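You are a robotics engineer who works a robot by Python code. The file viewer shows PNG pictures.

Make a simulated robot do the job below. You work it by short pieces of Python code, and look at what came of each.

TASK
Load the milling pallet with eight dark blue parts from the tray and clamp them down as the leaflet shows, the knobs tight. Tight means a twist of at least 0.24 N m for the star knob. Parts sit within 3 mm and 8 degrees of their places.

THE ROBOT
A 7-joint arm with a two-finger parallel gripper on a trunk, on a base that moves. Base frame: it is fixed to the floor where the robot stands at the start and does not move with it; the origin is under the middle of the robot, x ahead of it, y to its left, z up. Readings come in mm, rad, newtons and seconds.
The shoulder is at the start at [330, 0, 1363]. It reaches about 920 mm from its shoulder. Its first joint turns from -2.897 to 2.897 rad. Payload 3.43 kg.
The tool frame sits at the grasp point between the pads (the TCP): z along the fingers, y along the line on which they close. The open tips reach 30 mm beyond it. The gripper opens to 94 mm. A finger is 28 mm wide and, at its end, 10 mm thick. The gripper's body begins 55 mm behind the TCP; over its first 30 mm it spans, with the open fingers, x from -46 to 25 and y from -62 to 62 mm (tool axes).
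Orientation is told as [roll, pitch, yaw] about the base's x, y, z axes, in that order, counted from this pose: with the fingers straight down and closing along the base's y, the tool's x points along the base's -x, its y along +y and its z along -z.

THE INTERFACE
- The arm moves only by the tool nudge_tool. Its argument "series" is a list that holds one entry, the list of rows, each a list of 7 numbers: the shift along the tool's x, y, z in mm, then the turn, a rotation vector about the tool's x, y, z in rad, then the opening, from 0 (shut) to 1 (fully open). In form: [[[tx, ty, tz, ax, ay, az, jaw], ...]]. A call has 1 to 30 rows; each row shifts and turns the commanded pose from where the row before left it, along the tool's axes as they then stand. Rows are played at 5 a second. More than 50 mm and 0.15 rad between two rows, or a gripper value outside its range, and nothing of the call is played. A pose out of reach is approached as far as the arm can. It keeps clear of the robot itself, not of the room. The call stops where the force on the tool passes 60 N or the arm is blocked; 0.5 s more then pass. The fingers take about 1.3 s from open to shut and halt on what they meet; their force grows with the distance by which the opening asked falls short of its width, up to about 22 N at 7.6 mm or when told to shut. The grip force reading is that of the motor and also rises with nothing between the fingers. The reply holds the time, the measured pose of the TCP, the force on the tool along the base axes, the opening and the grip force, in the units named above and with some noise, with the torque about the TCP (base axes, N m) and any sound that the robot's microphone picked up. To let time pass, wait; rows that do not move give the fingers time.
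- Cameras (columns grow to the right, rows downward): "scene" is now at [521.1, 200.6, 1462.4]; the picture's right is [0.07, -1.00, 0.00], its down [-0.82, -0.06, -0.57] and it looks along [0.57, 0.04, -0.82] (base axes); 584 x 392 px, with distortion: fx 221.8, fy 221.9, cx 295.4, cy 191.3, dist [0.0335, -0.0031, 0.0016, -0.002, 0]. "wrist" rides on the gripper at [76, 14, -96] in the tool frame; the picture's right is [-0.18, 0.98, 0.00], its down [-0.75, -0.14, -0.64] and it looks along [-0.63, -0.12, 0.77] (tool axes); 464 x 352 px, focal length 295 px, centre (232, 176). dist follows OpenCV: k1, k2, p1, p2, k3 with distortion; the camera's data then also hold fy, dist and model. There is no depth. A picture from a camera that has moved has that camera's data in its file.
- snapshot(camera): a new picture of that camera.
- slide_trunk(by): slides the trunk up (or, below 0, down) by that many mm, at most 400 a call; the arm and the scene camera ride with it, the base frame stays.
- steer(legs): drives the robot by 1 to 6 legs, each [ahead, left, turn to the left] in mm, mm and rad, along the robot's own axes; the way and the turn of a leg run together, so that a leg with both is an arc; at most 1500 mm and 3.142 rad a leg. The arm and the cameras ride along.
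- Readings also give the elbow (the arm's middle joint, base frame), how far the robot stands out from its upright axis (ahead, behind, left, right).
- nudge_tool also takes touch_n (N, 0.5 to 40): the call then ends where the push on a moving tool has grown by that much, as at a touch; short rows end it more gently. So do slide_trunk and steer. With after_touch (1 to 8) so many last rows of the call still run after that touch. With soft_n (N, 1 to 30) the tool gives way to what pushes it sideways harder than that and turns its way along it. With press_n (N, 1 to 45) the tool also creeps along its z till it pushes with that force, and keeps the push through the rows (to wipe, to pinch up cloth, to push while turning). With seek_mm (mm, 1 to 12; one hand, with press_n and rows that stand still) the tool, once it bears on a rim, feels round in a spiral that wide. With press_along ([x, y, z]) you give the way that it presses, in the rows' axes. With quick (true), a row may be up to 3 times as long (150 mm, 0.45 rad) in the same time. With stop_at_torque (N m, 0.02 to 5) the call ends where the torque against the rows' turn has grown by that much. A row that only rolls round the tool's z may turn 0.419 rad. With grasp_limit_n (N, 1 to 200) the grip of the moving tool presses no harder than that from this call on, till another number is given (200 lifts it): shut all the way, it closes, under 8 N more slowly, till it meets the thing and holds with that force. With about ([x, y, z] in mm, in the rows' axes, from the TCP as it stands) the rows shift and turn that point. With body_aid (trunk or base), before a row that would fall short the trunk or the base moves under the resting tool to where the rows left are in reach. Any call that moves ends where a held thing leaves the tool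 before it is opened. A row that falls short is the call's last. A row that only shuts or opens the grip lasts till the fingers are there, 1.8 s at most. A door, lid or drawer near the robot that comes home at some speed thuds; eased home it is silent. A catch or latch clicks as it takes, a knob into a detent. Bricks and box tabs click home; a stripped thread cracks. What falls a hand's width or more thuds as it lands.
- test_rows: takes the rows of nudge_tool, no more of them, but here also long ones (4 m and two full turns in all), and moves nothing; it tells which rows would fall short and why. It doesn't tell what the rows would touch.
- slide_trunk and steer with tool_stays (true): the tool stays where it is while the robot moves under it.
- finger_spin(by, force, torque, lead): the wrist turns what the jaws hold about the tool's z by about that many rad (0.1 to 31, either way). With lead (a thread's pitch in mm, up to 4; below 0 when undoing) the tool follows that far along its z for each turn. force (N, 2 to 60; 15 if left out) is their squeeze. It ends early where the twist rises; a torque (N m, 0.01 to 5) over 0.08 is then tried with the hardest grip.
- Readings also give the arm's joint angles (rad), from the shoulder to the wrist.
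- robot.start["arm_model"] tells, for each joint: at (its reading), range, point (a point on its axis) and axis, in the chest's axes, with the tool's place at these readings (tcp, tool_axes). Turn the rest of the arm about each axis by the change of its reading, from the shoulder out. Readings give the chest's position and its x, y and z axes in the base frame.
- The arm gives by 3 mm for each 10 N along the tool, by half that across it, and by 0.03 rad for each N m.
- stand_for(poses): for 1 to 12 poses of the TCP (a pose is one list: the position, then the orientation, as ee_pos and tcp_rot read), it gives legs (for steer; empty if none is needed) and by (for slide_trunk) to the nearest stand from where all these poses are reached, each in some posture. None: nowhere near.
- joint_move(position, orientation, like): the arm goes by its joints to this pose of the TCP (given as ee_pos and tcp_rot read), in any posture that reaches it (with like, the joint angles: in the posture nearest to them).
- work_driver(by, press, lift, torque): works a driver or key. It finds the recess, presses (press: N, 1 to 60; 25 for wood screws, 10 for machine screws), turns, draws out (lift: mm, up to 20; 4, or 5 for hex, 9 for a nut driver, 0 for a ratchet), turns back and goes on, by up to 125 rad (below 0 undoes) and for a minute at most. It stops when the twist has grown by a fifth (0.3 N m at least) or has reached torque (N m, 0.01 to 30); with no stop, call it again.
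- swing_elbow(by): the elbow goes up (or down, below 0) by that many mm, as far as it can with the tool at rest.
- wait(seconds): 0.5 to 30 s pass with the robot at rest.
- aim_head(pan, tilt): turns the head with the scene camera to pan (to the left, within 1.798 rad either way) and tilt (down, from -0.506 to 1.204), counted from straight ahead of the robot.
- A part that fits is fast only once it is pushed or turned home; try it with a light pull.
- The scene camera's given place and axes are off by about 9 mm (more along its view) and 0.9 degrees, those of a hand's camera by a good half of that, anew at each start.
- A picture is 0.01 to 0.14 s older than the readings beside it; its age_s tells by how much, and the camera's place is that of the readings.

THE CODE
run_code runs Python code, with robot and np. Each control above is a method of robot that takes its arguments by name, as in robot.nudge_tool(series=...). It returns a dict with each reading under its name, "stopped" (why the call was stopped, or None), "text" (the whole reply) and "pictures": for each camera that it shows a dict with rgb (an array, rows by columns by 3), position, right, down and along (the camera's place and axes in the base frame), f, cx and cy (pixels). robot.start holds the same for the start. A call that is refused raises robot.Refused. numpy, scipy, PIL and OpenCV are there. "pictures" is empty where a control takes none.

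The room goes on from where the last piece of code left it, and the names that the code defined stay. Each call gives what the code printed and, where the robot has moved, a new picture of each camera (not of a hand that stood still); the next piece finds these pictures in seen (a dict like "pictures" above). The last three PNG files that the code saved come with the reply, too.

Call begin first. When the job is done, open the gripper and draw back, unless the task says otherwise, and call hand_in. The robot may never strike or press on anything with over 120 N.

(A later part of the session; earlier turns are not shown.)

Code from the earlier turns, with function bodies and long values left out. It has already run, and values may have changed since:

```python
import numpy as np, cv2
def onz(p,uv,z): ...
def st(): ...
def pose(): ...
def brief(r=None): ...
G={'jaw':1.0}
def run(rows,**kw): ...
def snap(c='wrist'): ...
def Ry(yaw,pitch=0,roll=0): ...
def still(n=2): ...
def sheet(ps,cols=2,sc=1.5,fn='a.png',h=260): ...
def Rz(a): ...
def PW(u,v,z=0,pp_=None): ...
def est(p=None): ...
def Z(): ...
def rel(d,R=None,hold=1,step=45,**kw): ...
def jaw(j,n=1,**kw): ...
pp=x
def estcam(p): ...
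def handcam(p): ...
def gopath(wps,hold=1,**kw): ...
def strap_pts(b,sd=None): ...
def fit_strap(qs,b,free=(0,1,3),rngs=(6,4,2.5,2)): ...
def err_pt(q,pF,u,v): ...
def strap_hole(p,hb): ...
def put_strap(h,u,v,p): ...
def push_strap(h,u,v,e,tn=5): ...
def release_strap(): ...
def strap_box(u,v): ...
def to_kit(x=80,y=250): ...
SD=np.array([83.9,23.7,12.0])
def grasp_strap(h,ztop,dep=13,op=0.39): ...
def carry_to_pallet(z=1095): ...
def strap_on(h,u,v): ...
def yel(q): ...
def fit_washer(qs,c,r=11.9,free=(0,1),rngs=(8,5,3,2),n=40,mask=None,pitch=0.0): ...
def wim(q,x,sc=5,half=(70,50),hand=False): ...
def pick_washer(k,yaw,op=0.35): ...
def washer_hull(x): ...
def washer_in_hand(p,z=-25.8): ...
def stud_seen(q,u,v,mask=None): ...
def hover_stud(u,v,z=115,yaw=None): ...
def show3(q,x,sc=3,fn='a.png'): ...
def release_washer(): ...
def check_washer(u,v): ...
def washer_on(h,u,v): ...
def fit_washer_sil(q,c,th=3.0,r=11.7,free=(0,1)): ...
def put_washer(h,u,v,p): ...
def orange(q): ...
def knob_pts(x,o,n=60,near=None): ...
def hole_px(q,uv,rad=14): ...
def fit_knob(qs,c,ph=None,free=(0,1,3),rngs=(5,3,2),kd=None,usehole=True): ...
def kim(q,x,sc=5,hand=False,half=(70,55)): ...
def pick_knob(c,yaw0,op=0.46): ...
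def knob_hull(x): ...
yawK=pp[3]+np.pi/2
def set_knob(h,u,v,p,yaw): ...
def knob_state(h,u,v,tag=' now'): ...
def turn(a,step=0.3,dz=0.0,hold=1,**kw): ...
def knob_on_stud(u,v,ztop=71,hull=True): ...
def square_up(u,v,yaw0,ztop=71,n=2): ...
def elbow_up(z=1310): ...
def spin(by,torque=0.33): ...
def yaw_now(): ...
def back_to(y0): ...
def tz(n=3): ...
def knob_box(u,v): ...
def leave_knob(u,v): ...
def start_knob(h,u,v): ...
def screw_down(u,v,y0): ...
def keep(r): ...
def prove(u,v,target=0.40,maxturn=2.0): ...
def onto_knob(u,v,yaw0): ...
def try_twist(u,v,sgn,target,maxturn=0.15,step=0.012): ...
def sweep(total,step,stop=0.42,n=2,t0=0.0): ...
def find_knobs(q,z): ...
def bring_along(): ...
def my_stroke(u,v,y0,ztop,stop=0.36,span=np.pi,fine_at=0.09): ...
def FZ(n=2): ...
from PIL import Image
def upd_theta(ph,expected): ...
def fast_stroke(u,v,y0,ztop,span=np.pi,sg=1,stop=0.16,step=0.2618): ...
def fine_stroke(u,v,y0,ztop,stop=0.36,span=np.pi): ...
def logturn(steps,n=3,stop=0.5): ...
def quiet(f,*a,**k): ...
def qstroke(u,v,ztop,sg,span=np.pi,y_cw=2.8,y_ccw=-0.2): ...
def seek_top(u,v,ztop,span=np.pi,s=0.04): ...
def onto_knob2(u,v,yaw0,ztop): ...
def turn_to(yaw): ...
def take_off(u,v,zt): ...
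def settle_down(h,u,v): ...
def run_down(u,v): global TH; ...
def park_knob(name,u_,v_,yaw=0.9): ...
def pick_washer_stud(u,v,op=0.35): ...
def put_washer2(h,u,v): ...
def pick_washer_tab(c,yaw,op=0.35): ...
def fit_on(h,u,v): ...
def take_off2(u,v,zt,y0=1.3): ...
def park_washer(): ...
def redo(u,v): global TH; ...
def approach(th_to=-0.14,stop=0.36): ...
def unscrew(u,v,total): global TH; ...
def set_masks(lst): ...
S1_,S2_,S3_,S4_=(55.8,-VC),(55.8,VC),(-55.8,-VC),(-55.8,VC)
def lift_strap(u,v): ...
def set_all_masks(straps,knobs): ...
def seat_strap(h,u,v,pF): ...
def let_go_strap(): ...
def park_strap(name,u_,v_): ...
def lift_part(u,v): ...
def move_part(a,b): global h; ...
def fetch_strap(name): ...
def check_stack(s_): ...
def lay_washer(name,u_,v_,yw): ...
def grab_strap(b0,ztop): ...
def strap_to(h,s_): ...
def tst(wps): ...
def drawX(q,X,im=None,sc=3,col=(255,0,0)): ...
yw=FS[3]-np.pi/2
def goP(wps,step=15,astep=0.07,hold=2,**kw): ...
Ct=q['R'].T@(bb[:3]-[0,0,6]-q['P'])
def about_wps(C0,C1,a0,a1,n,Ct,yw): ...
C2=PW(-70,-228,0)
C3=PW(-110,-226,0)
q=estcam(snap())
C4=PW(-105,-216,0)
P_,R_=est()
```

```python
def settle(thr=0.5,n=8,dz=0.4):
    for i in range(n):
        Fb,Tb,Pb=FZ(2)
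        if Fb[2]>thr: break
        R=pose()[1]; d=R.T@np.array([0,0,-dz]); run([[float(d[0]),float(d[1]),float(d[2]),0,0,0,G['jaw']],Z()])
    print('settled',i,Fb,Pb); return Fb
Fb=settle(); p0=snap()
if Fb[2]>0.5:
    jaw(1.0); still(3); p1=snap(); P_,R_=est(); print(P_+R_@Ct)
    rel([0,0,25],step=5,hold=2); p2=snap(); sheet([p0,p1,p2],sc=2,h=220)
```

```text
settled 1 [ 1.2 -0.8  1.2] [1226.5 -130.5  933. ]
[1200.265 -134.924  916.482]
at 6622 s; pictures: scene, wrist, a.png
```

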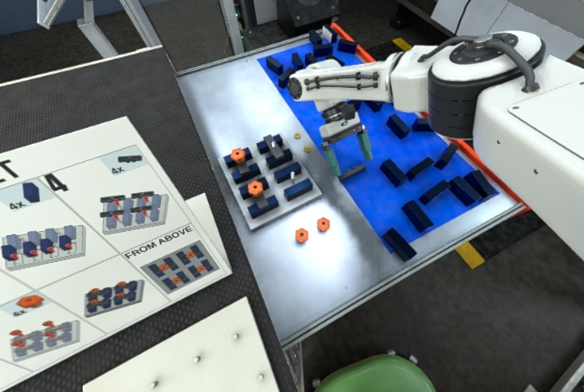

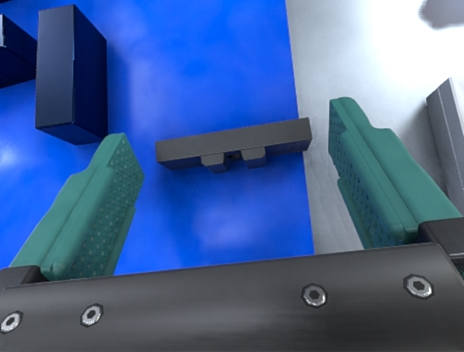

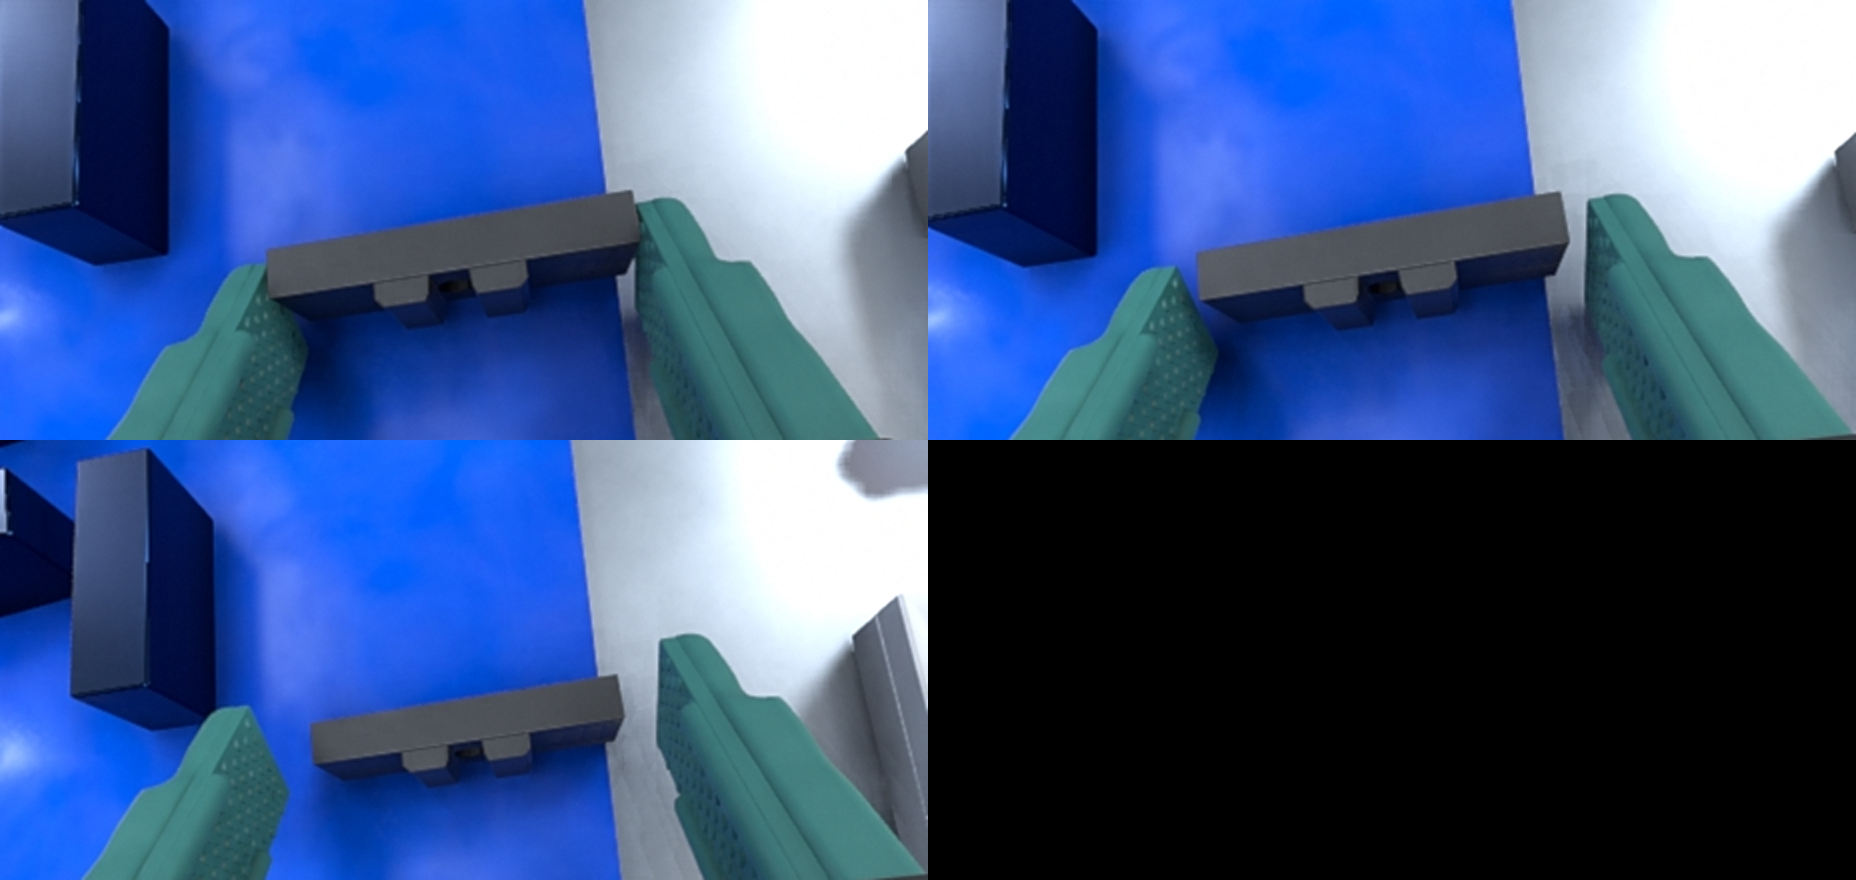

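```python
Cs=np.array([1200.3,-135.0,916.2]); print(SD)
def fit_side(q,b,free=(0,1,3),rngs=(4,3,2)):
    global SD
    old=SD; SD=[old[0],12.0]+list(old[2:])
    try: o=fit_strap([q],b,free=free,rngs=rngs); X=strap_pts(o[0])[0]
    finally: SD=old
    return o+(X,)
Ca=Cs+[0,0,45]
P_,R_=est()
r=goP([(Ca-R_@Ct,R_)]+about_wps(Ca,Ca,0.87,0.0,9,Ct,yw),step=12,astep=0.1); brief()
q=estcam(snap()); bs,n,m,X=fit_side(q,np.r_[Cs[:2],928.0,yw+np.pi/2]); print(bs,n,m)
Image.fromarray(drawX(q,X,sc=2)).save('a.png')
```

```text
[83.9 23.7 12. ]
t 6624.7 pos [1205.7, -133.8, 991.1] rot [0.002, 0.001, 0.21] F [-0.6, -0.8, 0.1] T [0.02, 0.02, -0.02] w 93.8 g 0.0 q [0.962, 1.583, -2.072, 2.023, 1.349, -1.117, 0.894] elb [980.7, -350.0, 1347.6]
[1199.728 -135.828  928.       1.785] 43 0.19758154791979854
at 6625 s; pictures: scene, wrist, a.png
```

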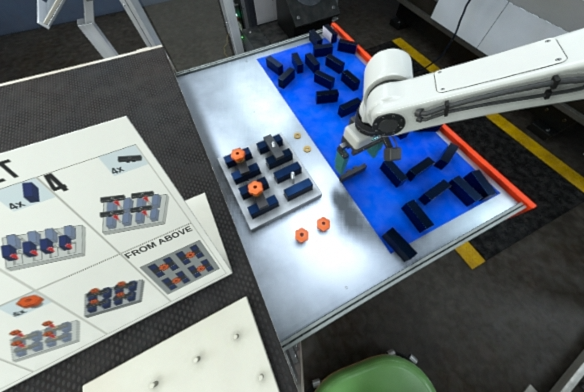

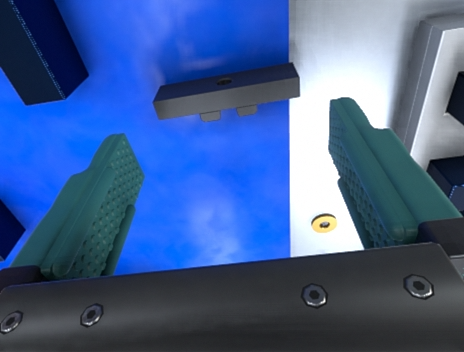

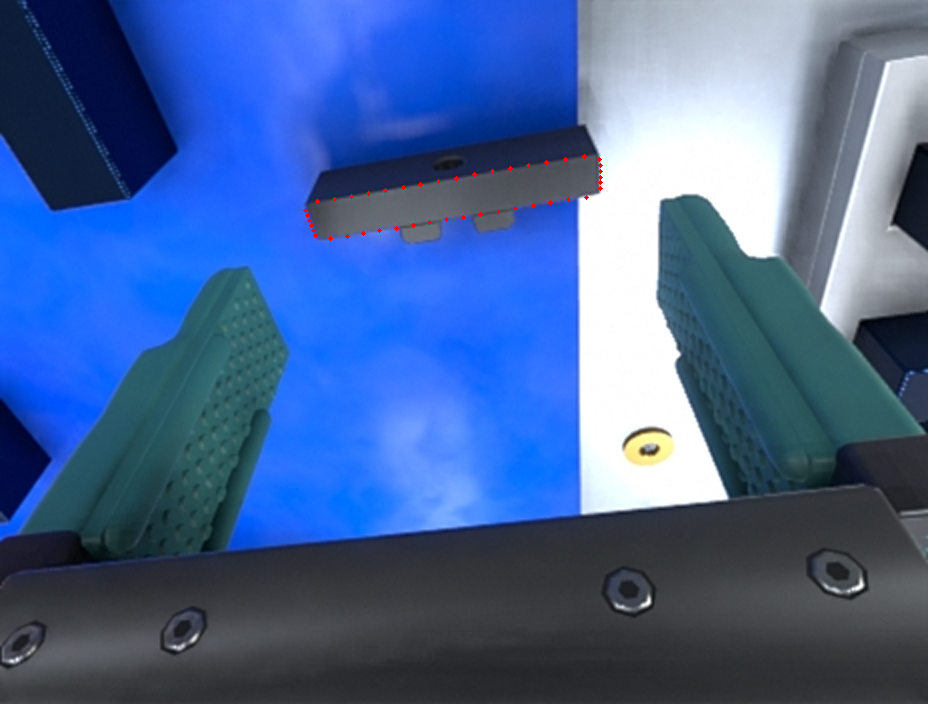

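```python
yw=bs[3]-np.pi/2-0.003; eu=Rz(yw)[:,0]; ev=Rz(yw)[:,1]
Pg=np.r_[bs[:2],937.0]-17.5*eu
goP([(Pg+[0,0,55],Ry(yw,-0.7)),(Pg+[0,0,30],Ry(yw,-0.7))]); brief()
q=estcam(snap()); b3,n,m,X=fit_side(q,bs,free=(0,1,2,3)); print(b3,n,m,(b3[:3]-q['P'])@Rz(yw))
Image.fromarray(drawX(q,X,sc=2)).save('a.png')
```

```text
t 6627.7 pos [1182.1, -142.4, 967.4] rot [0.004, -0.7, 0.208] F [-0.3, -0.6, 0.7] T [0.0, 0.0, -0.01] w 93.8 g 0.0 q [1.447, 1.199, -2.288, 2.187, 0.175, -0.848, 1.114] elb [814.8, -393.5, 1206.4]
[1198.686 -135.957  927.095    1.787] 40 0.06485550606049748 [ 17.577   2.221 -39.917]
at 6628 s; pictures: scene, wrist, a.png
```

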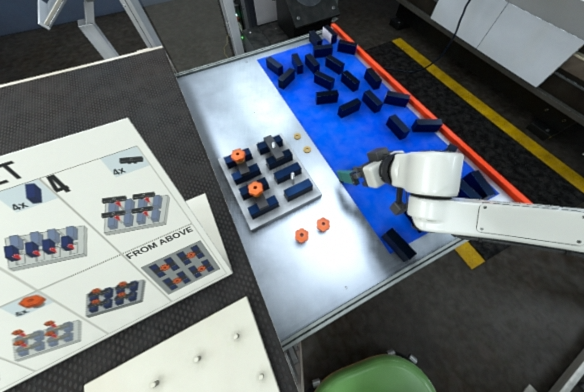

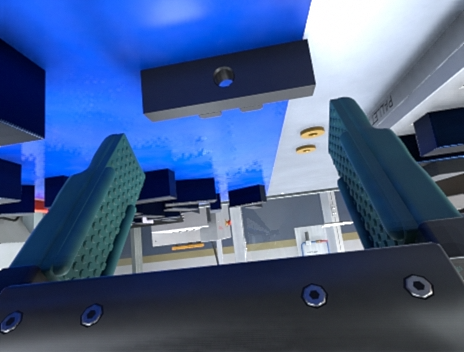

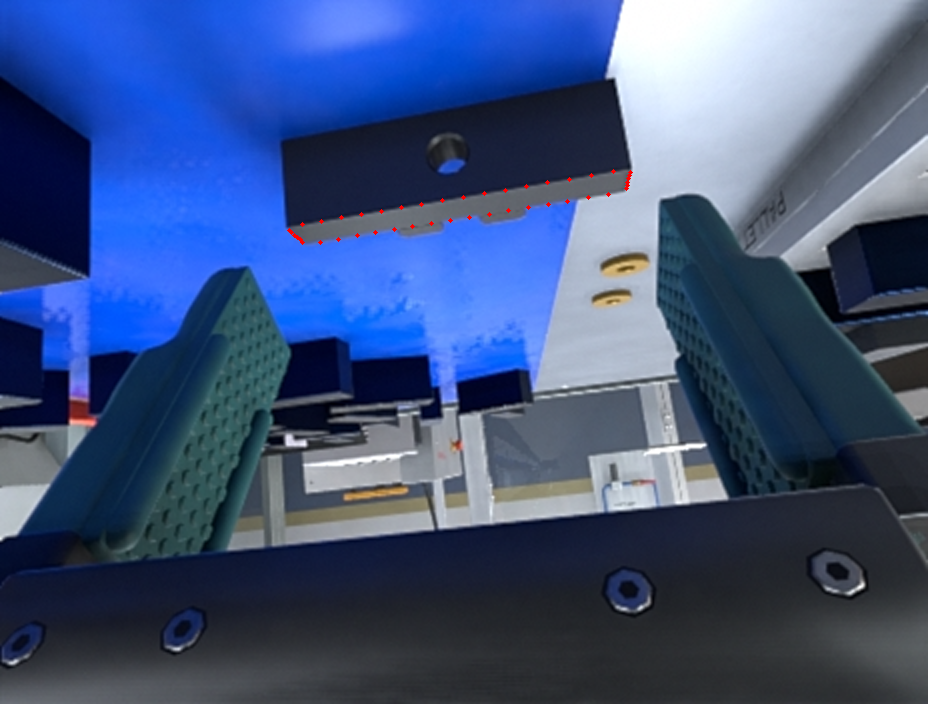

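```python
rel(2.0*ev,step=2,hold=2)
r=rel([0,0,-14],step=2.5,hold=0,touch_n=3); assert not r.get('stopped'); still(2)
q=estcam(snap()); b3,n,m,X=fit_side(q,b3,free=(0,1,2,3)); d=(b3[:3]-q['P'])@Rz(yw); print(b3,n,m,d)
assert abs(d[1])<3
r=rel(d[1]*ev*0.8+[0,0,936.3-q['P'][2]],step=2,hold=0,touch_n=3); still(2); brief()
q=estcam(snap()); b3,n,m,X=fit_side(q,b3,free=(0,1,2,3)); d=(b3[:3]-q['P'])@Rz(yw); print(b3,n,m,d,q['P'])
Image.fromarray(drawX(q,X,sc=2)).save('a.png')
```

```text
[1199.062 -136.14   927.055    1.789] 40 0.0645678620262583 [ 17.242  -0.47  -26.248]
t 6633.4 pos [1182.9, -139.6, 936.4] rot [0.004, -0.7, 0.208] F [0.3, -0.5, -0.3] T [-0.01, -0.01, 0.01] w 93.8 g 0.1 q [1.45, 1.138, -2.323, 2.114, 0.12, -0.813, 1.11] elb [811.1, -384.4, 1185.6]
[1199.364 -135.908  927.514    1.792] 37 0.04561876203956545 [17.617 -0.274 -9.046] [1182.08  -139.327  936.56 ]
at 6633 s; pictures: scene, wrist, a.png
```

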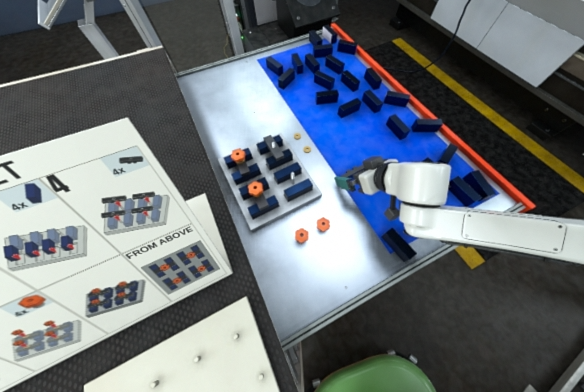

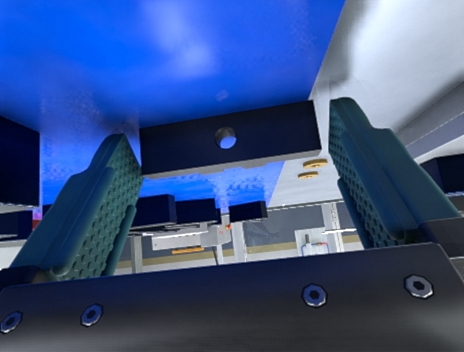

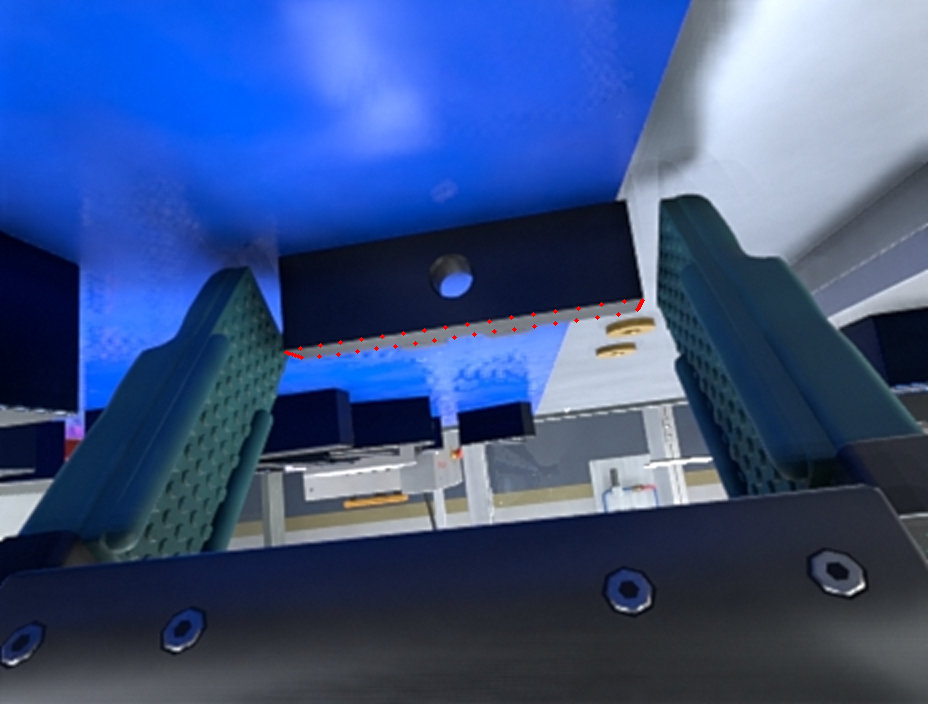

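```python
Cw=b3[:3]-[0,0,11.85]
jaw(0.0); print(FZ(3)); brief(); assert 80<st()['width']<86
p0=snap(); P_,R_=est(p0); Ct=R_.T@(Cw-P_); print(Ct)
rel([0,0,7],step=2,hold=0); r=keep(robot.wait(seconds=2)); print(r['text'].split('\n')[3]); p1=snap()
dd=np.abs(p0['rgb'][115:160,150:300].astype(int)-p1['rgb'][115:160,150:300]).mean(); print(dd)
P_,R_=est(); C0=P_+R_@Ct; C1=np.r_[C0[:2],929.]; C2=PW(-112,-222,0); C2[2]=929.
r=goP([(C1-Ry(yw,-0.7)@Ct,Ry(yw,-0.7))]+about_wps(C1,C2,-0.7,0.0,14,Ct,yw),step=6,astep=0.06); brief(); p2=snap()
sheet([p0,p1,p2],sc=2,h=220)
```

```text
(array([0. , 0.4, 0.5]), array([-0.03,  0.04,  0.05]), array([1182.7, -139.5,  936.1]))
t 6635.7 pos [1182.7, -139.5, 936.1] rot [-0.001, -0.703, 0.21] F [0.0, 0.4, 0.5] T [-0.03, 0.04, 0.05] w 83.4 g 22.1 q [1.452, 1.136, -2.325, 2.114, 0.115, -0.815, 1.11] elb [807.4, -382.3, 1184.8]
[-0.589 -0.306 26.911]
wrist_force: [-0.3, 0.0, -2.1]
5.947259259259259
t 6642.6 pos [1195.9, -144.1, 956.1] rot [0.001, -0.006, 0.211] F [-0.2, 0.3, -2.1] T [-0.02, 0.02, 0.0] w 83.4 g 22.6 q [0.965, 1.534, -2.161, 1.988, 1.264, -1.051, 0.901] elb [980.8, -351.8, 1332.3]
at 6643 s; pictures: scene, wrist, a.png
```

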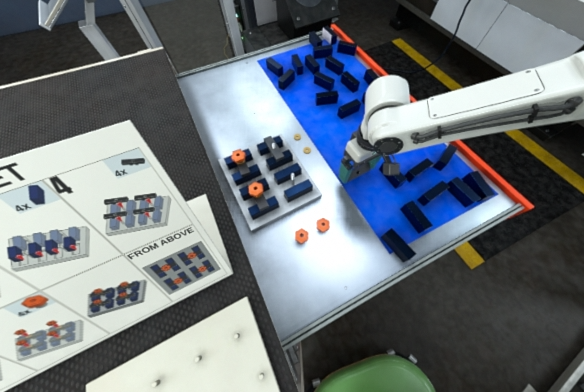

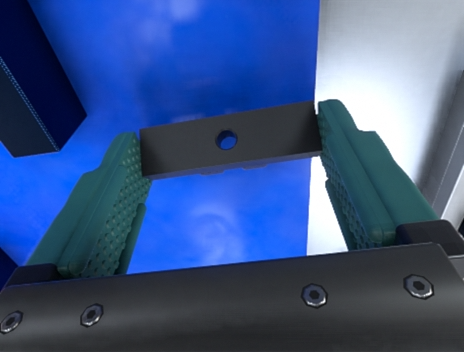

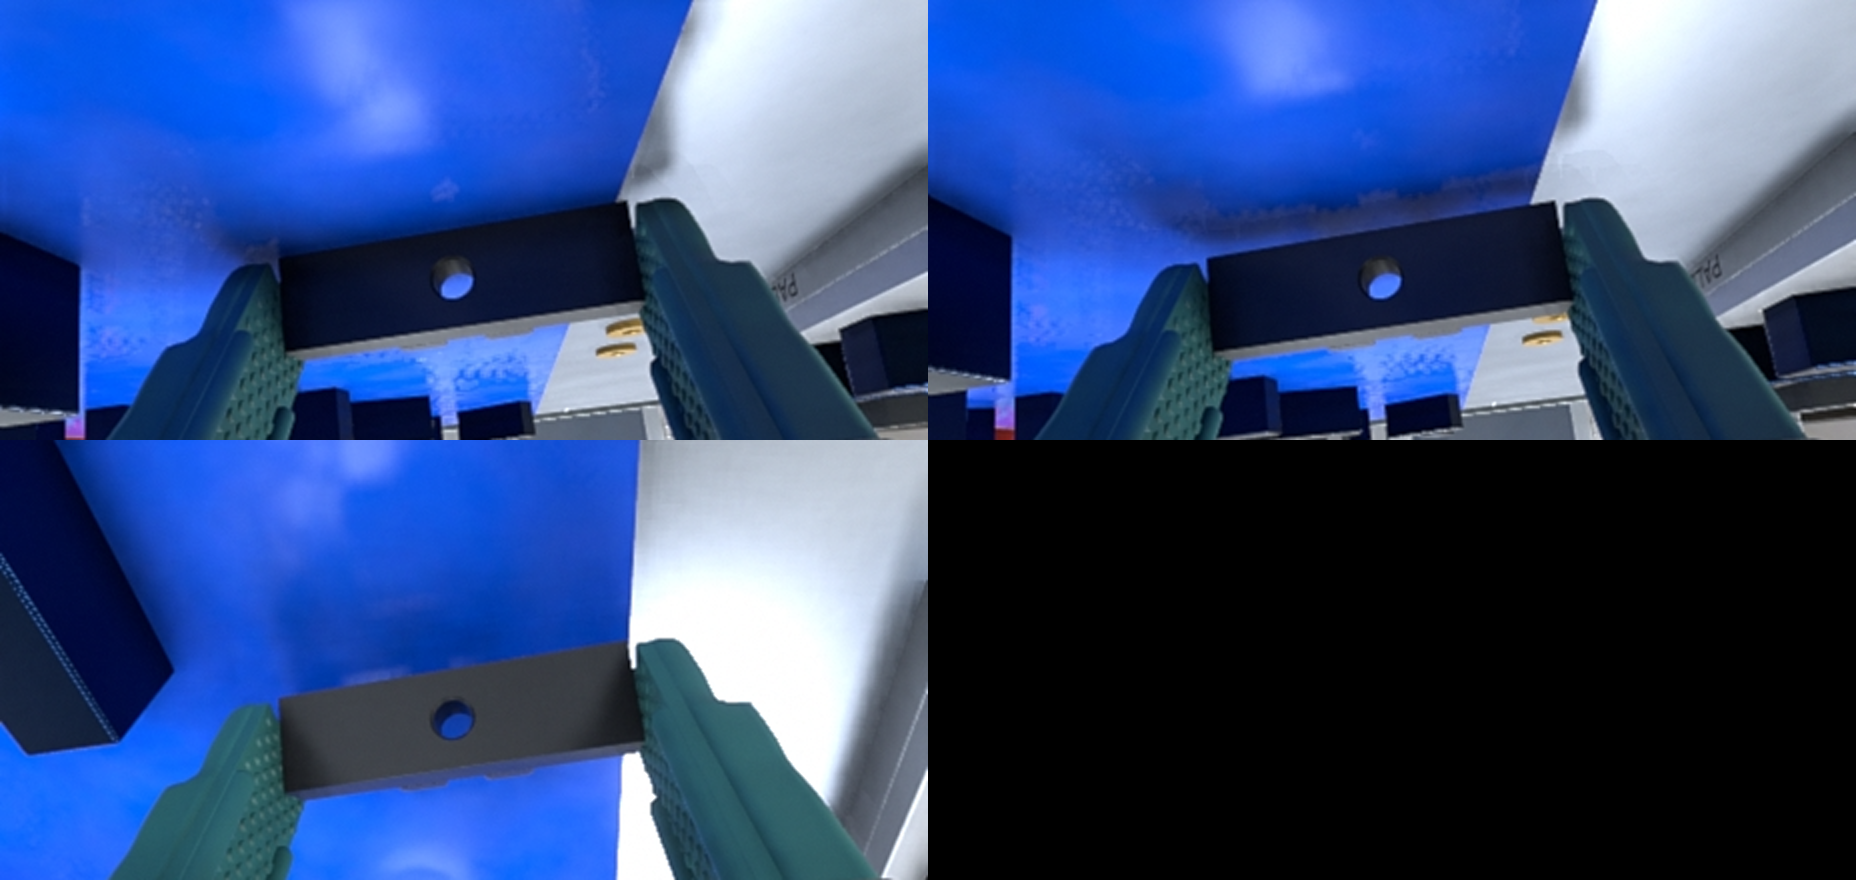

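```python
C3=PW(-112,-216,0); C3[2]=927.
r=goP(about_wps(C2,C3,0.0,0.87,16,Ct,yw),step=6,astep=0.06); brief(); P_,R_=est(); print(P_+R_@Ct)
assert abs(st()['tcp_rot'][1]-0.87)<0.03
r=rel([0,0,-14],step=0.9,hold=0,touch_n=2.5); brief(); P_,R_=est(); print(P_+R_@Ct)
Fb=settle(); p0=snap()
if Fb[2]>0.5:
    jaw(1.0); still(3); p1=snap(); P_,R_=est(); Cs=P_+R_@Ct; print(Cs)
    rel([0,0,25],step=5,hold=2); p2=snap(); sheet([p0,p1,p2],sc=2,h=220)
```

```text
t 6646.5 pos [1216.0, -132.5, 945.8] rot [-0.001, 0.878, 0.212] F [0.1, -0.2, -2.5] T [-0.04, -0.03, -0.05] w 83.4 g 21.7 q [0.384, 1.34, -2.086, 0.949, 1.981, -1.852, 0.332] elb [1087.6, -169.2, 1258.9]
[1195.031 -137.338  927.713]
STOPPED: stopped in row 16: the force on the tool changed by as much as was asked; the commanded po
t 6650.3 pos [1214.0, -131.3, 931.5] rot [-0.001, 0.878, 0.212] F [-0.2, 0.6, -1.5] T [0.0, -0.05, -0.04] w 83.4 g 22.2 q [0.37, 1.311, -2.084, 0.911, 1.96, -1.845, 0.316] elb [1085.6, -161.7, 1249.1]
[1194.007 -135.366  914.592]
settled 1 [-0.5 -0.4  0.8] [1213.9 -133.2  931.6]
[1193.702 -136.678  914.508]
at 6656 s; pictures: scene, wrist, a.png
```

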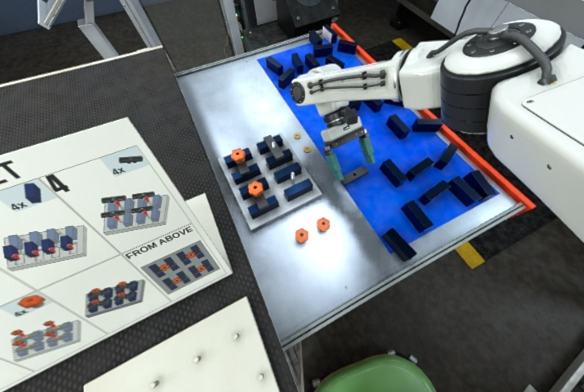

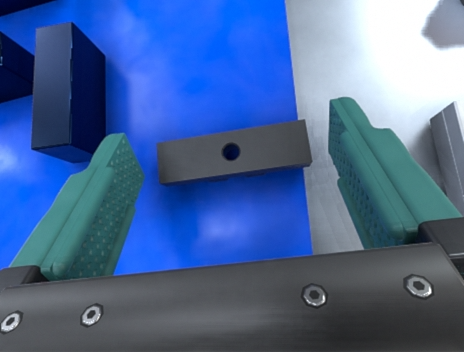

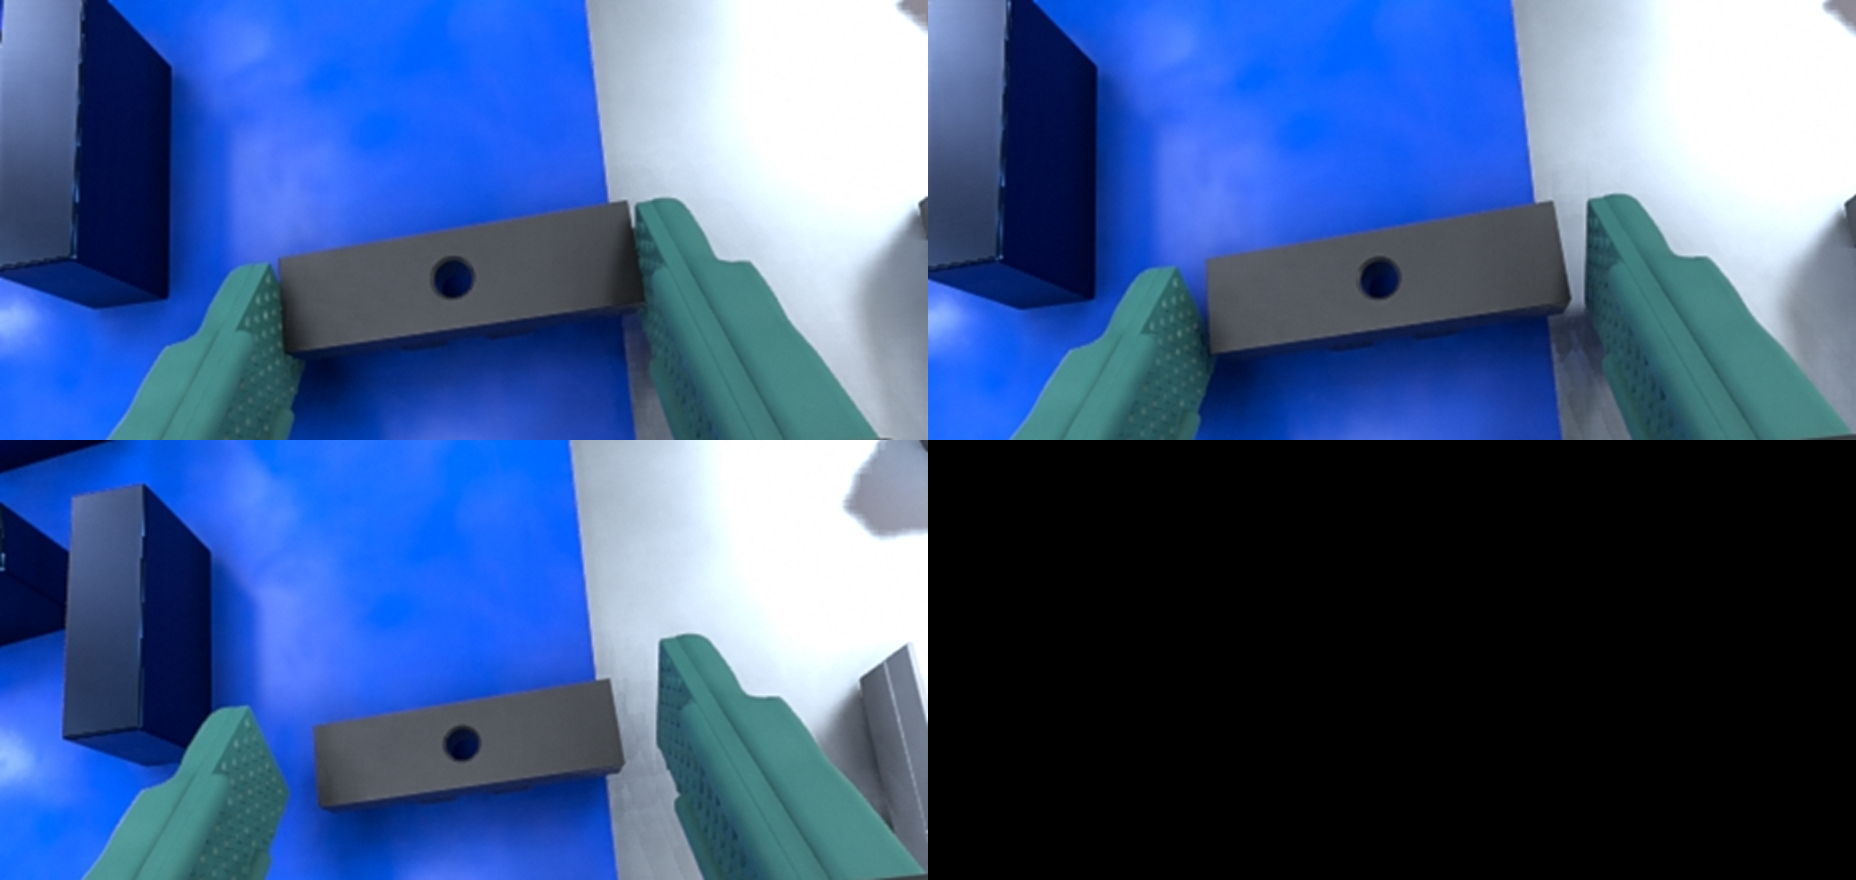

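```python
Ca=Cs+[0,0,45]; P_,R_=est()
r=goP([(Ca-R_@Ct,R_)]+about_wps(Ca,Ca,0.87,0.0,9,Ct,yw),step=12,astep=0.1); elbow_up()
qa=estcam(snap()); b4=np.r_[Cs[:2],922.5,yw+np.pi/2]
b4a,n,m=fit_strap([qa],b4,free=(0,1,2,3),rngs=(6,4,3,2)); print(b4a,n,m)
G['jaw']=0.42
gopath([(np.r_[Cs[:2],1005],yw),(np.r_[Cs[:2],1005],yawK),(np.r_[Cs[:2],985],yawK)],hold=2); elbow_up()
qb=estcam(snap()); b4b,n,m=fit_strap([qb],b4a,free=(0,1,2,3),rngs=(6,4,3,2)); print(b4b,n,m)
b4,n,m=fit_strap([qa,qb],b4a,free=(0,1,2,3),rngs=(6,4,3,2)); print(b4,n,m)
Image.fromarray(np.hstack([drawX(qa,strap_pts(b4)[0],sc=2),drawX(qb,strap_pts(b4)[0],sc=2)])).save('a.png')
```

```text
[1192.744 -136.814  920.999    1.792] 44 0.047375016766629856
[1191.251 -136.418  920.649    1.791] 43 0.23989112039626737
[1191.588 -137.278  923.288    1.791] 84 0.6018720073260899
at 6663 s; pictures: scene, wrist, a.png
```

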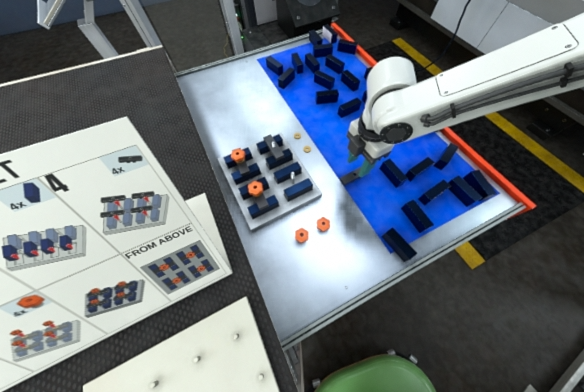

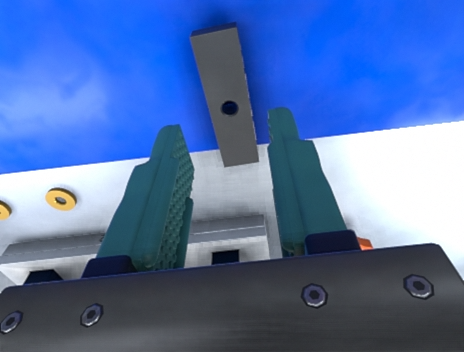

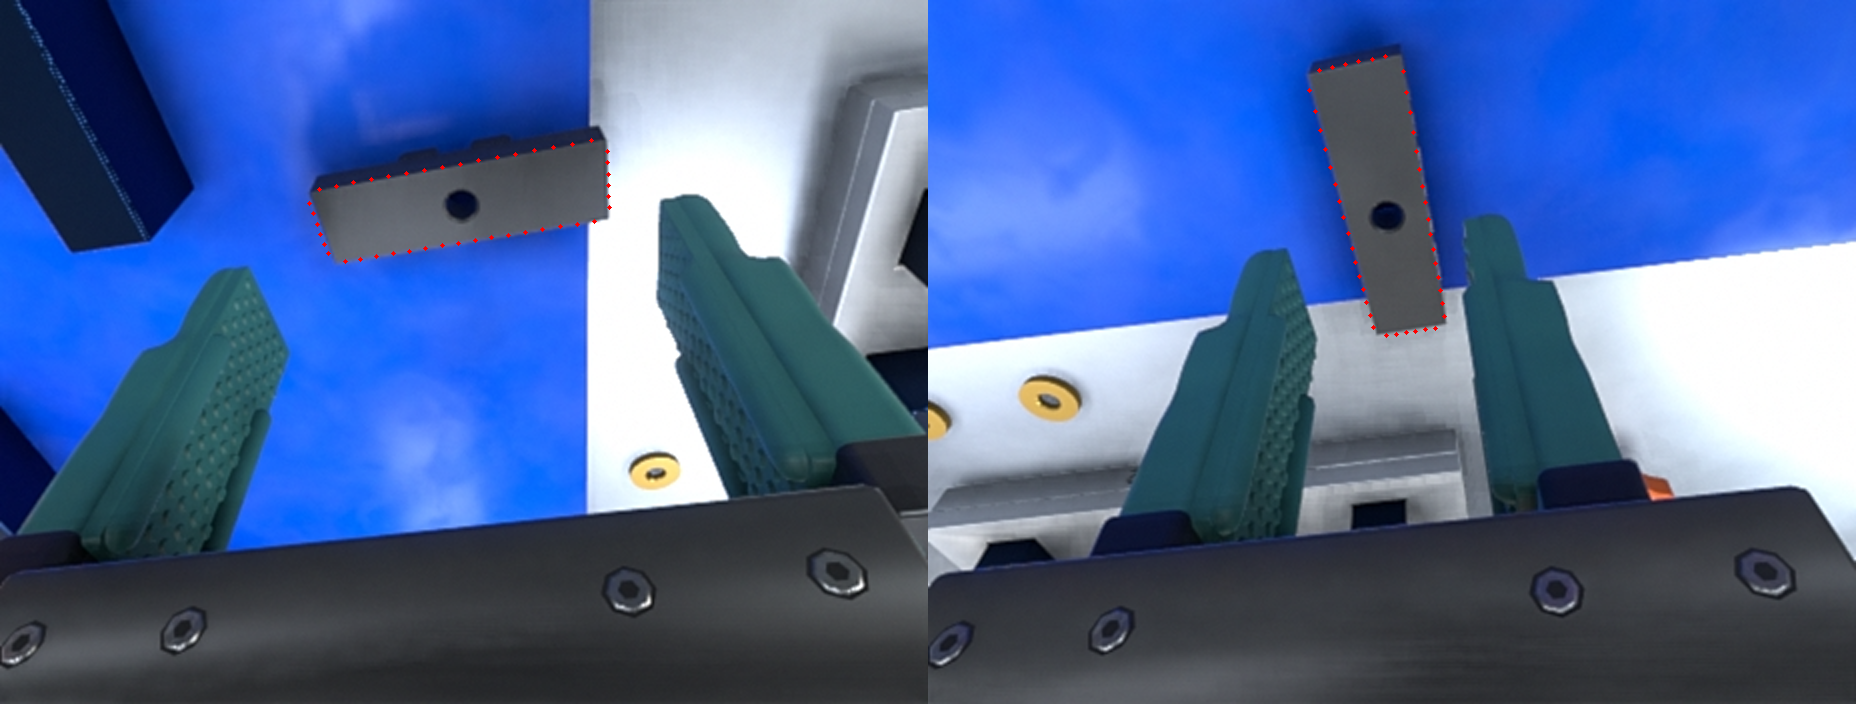

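```python
hs=grab_strap(np.r_[b4b[:2],0,b4b[3]],921.2)
p=snap(); print(fit_strap([handcam(p)],[hs['hb'][0],hs['hb'][1],hs['pF'][2],0.004],free=(0,1,2,3)))
Image.fromarray(drawX(handcam(p),strap_pts(hs['hb'])[0],sc=2)).save('a.png'); print(hs)
```

```text
[1191.529 -136.979  921.2      1.79 ] 43 0.18
[1191.585 -137.327  921.2      1.788] 44 0.31 [ -0.417   0.108 -21.121]
grip 24.0 [0.0, 0.3, -0.1] -16.277145590584155
in hand [  0.794  -0.061 -16.277   0.004] 25 0.15
(array([  1.031,  -0.223, -16.978,   0.001]), 24, np.float64(0.16575116804230716))
{'hb': array([  0.794,  -0.061, -16.277,   0.004]), 'pF': [np.float64(0.4938553773521385), 0.1, np.float64(-16.277145590584155)]}
at 6674 s; pictures: scene, wrist, a.png
```

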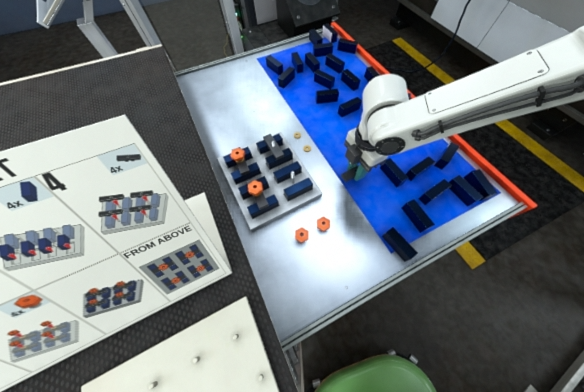

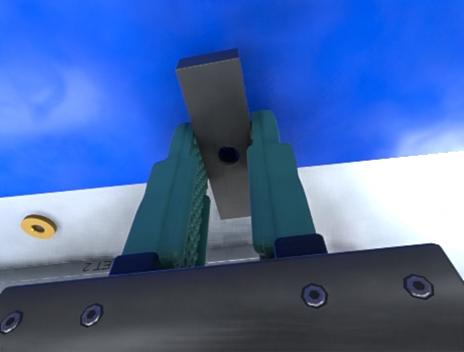

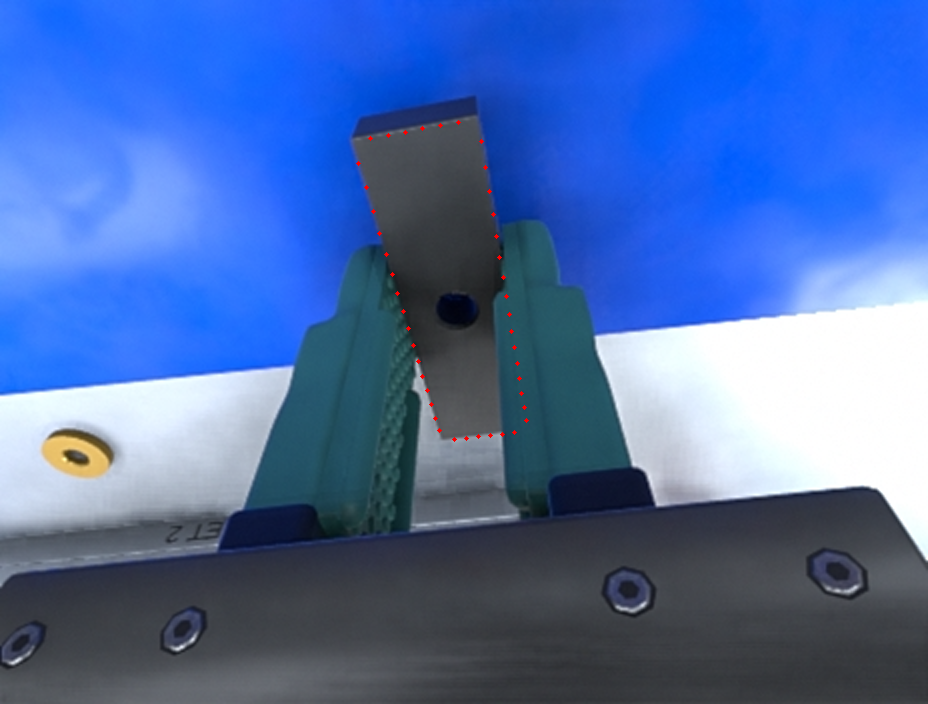

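```python
e=strap_to(hs,S3_); print(e); brief()
```

```text
low [ 0.601  0.446 72.075] 34 0.22
 low [ 0.808  0.247 70.952] 35 0.23
 low [-0.278  0.073 70.881] 36 0.3
STOPPED: stopped in row 5: the force on the tool changed by as much as was asked; the commanded pos
 end [-0.355  0.2   64.404] 33 0.27 [1.7, 0.4, -2.2]
STOPPED: stopped in row 6: the force on the tool changed by as much as was asked; the commanded pos
 end [ 0.119  0.421 52.7  ] 29 0.4 [3.3, 1.8, -2.3]
STOPPED: stopped in row 6: the force on the tool changed by as much as was asked; the commanded pos
 end [ 0.25  -0.302 43.872] 27 0.36 [0.5, -0.6, -2.2]
STOPPED: stopped in row 4: the force on the tool changed by as much as was asked; the commanded pos
 end [ 0.329  0.606 36.61 ] 25 0.31 [0.9, -0.5, -2.5]
[ 0.329  0.606 36.61 ]
t 6691.6 pos [1214.6, 36.4, 978.1] rot [-0.006, -0.004, 0.203] F [0.9, -0.5, -2.5] T [-0.03, 0.06, -0.01] w 24.0 g 22.5 q [0.62, 1.461, -1.981, 1.962, 1.293, -1.244, 1.206] elb [1065.1, -250.6, 1299.4]
at 6692 s; pictures: scene, wrist
```

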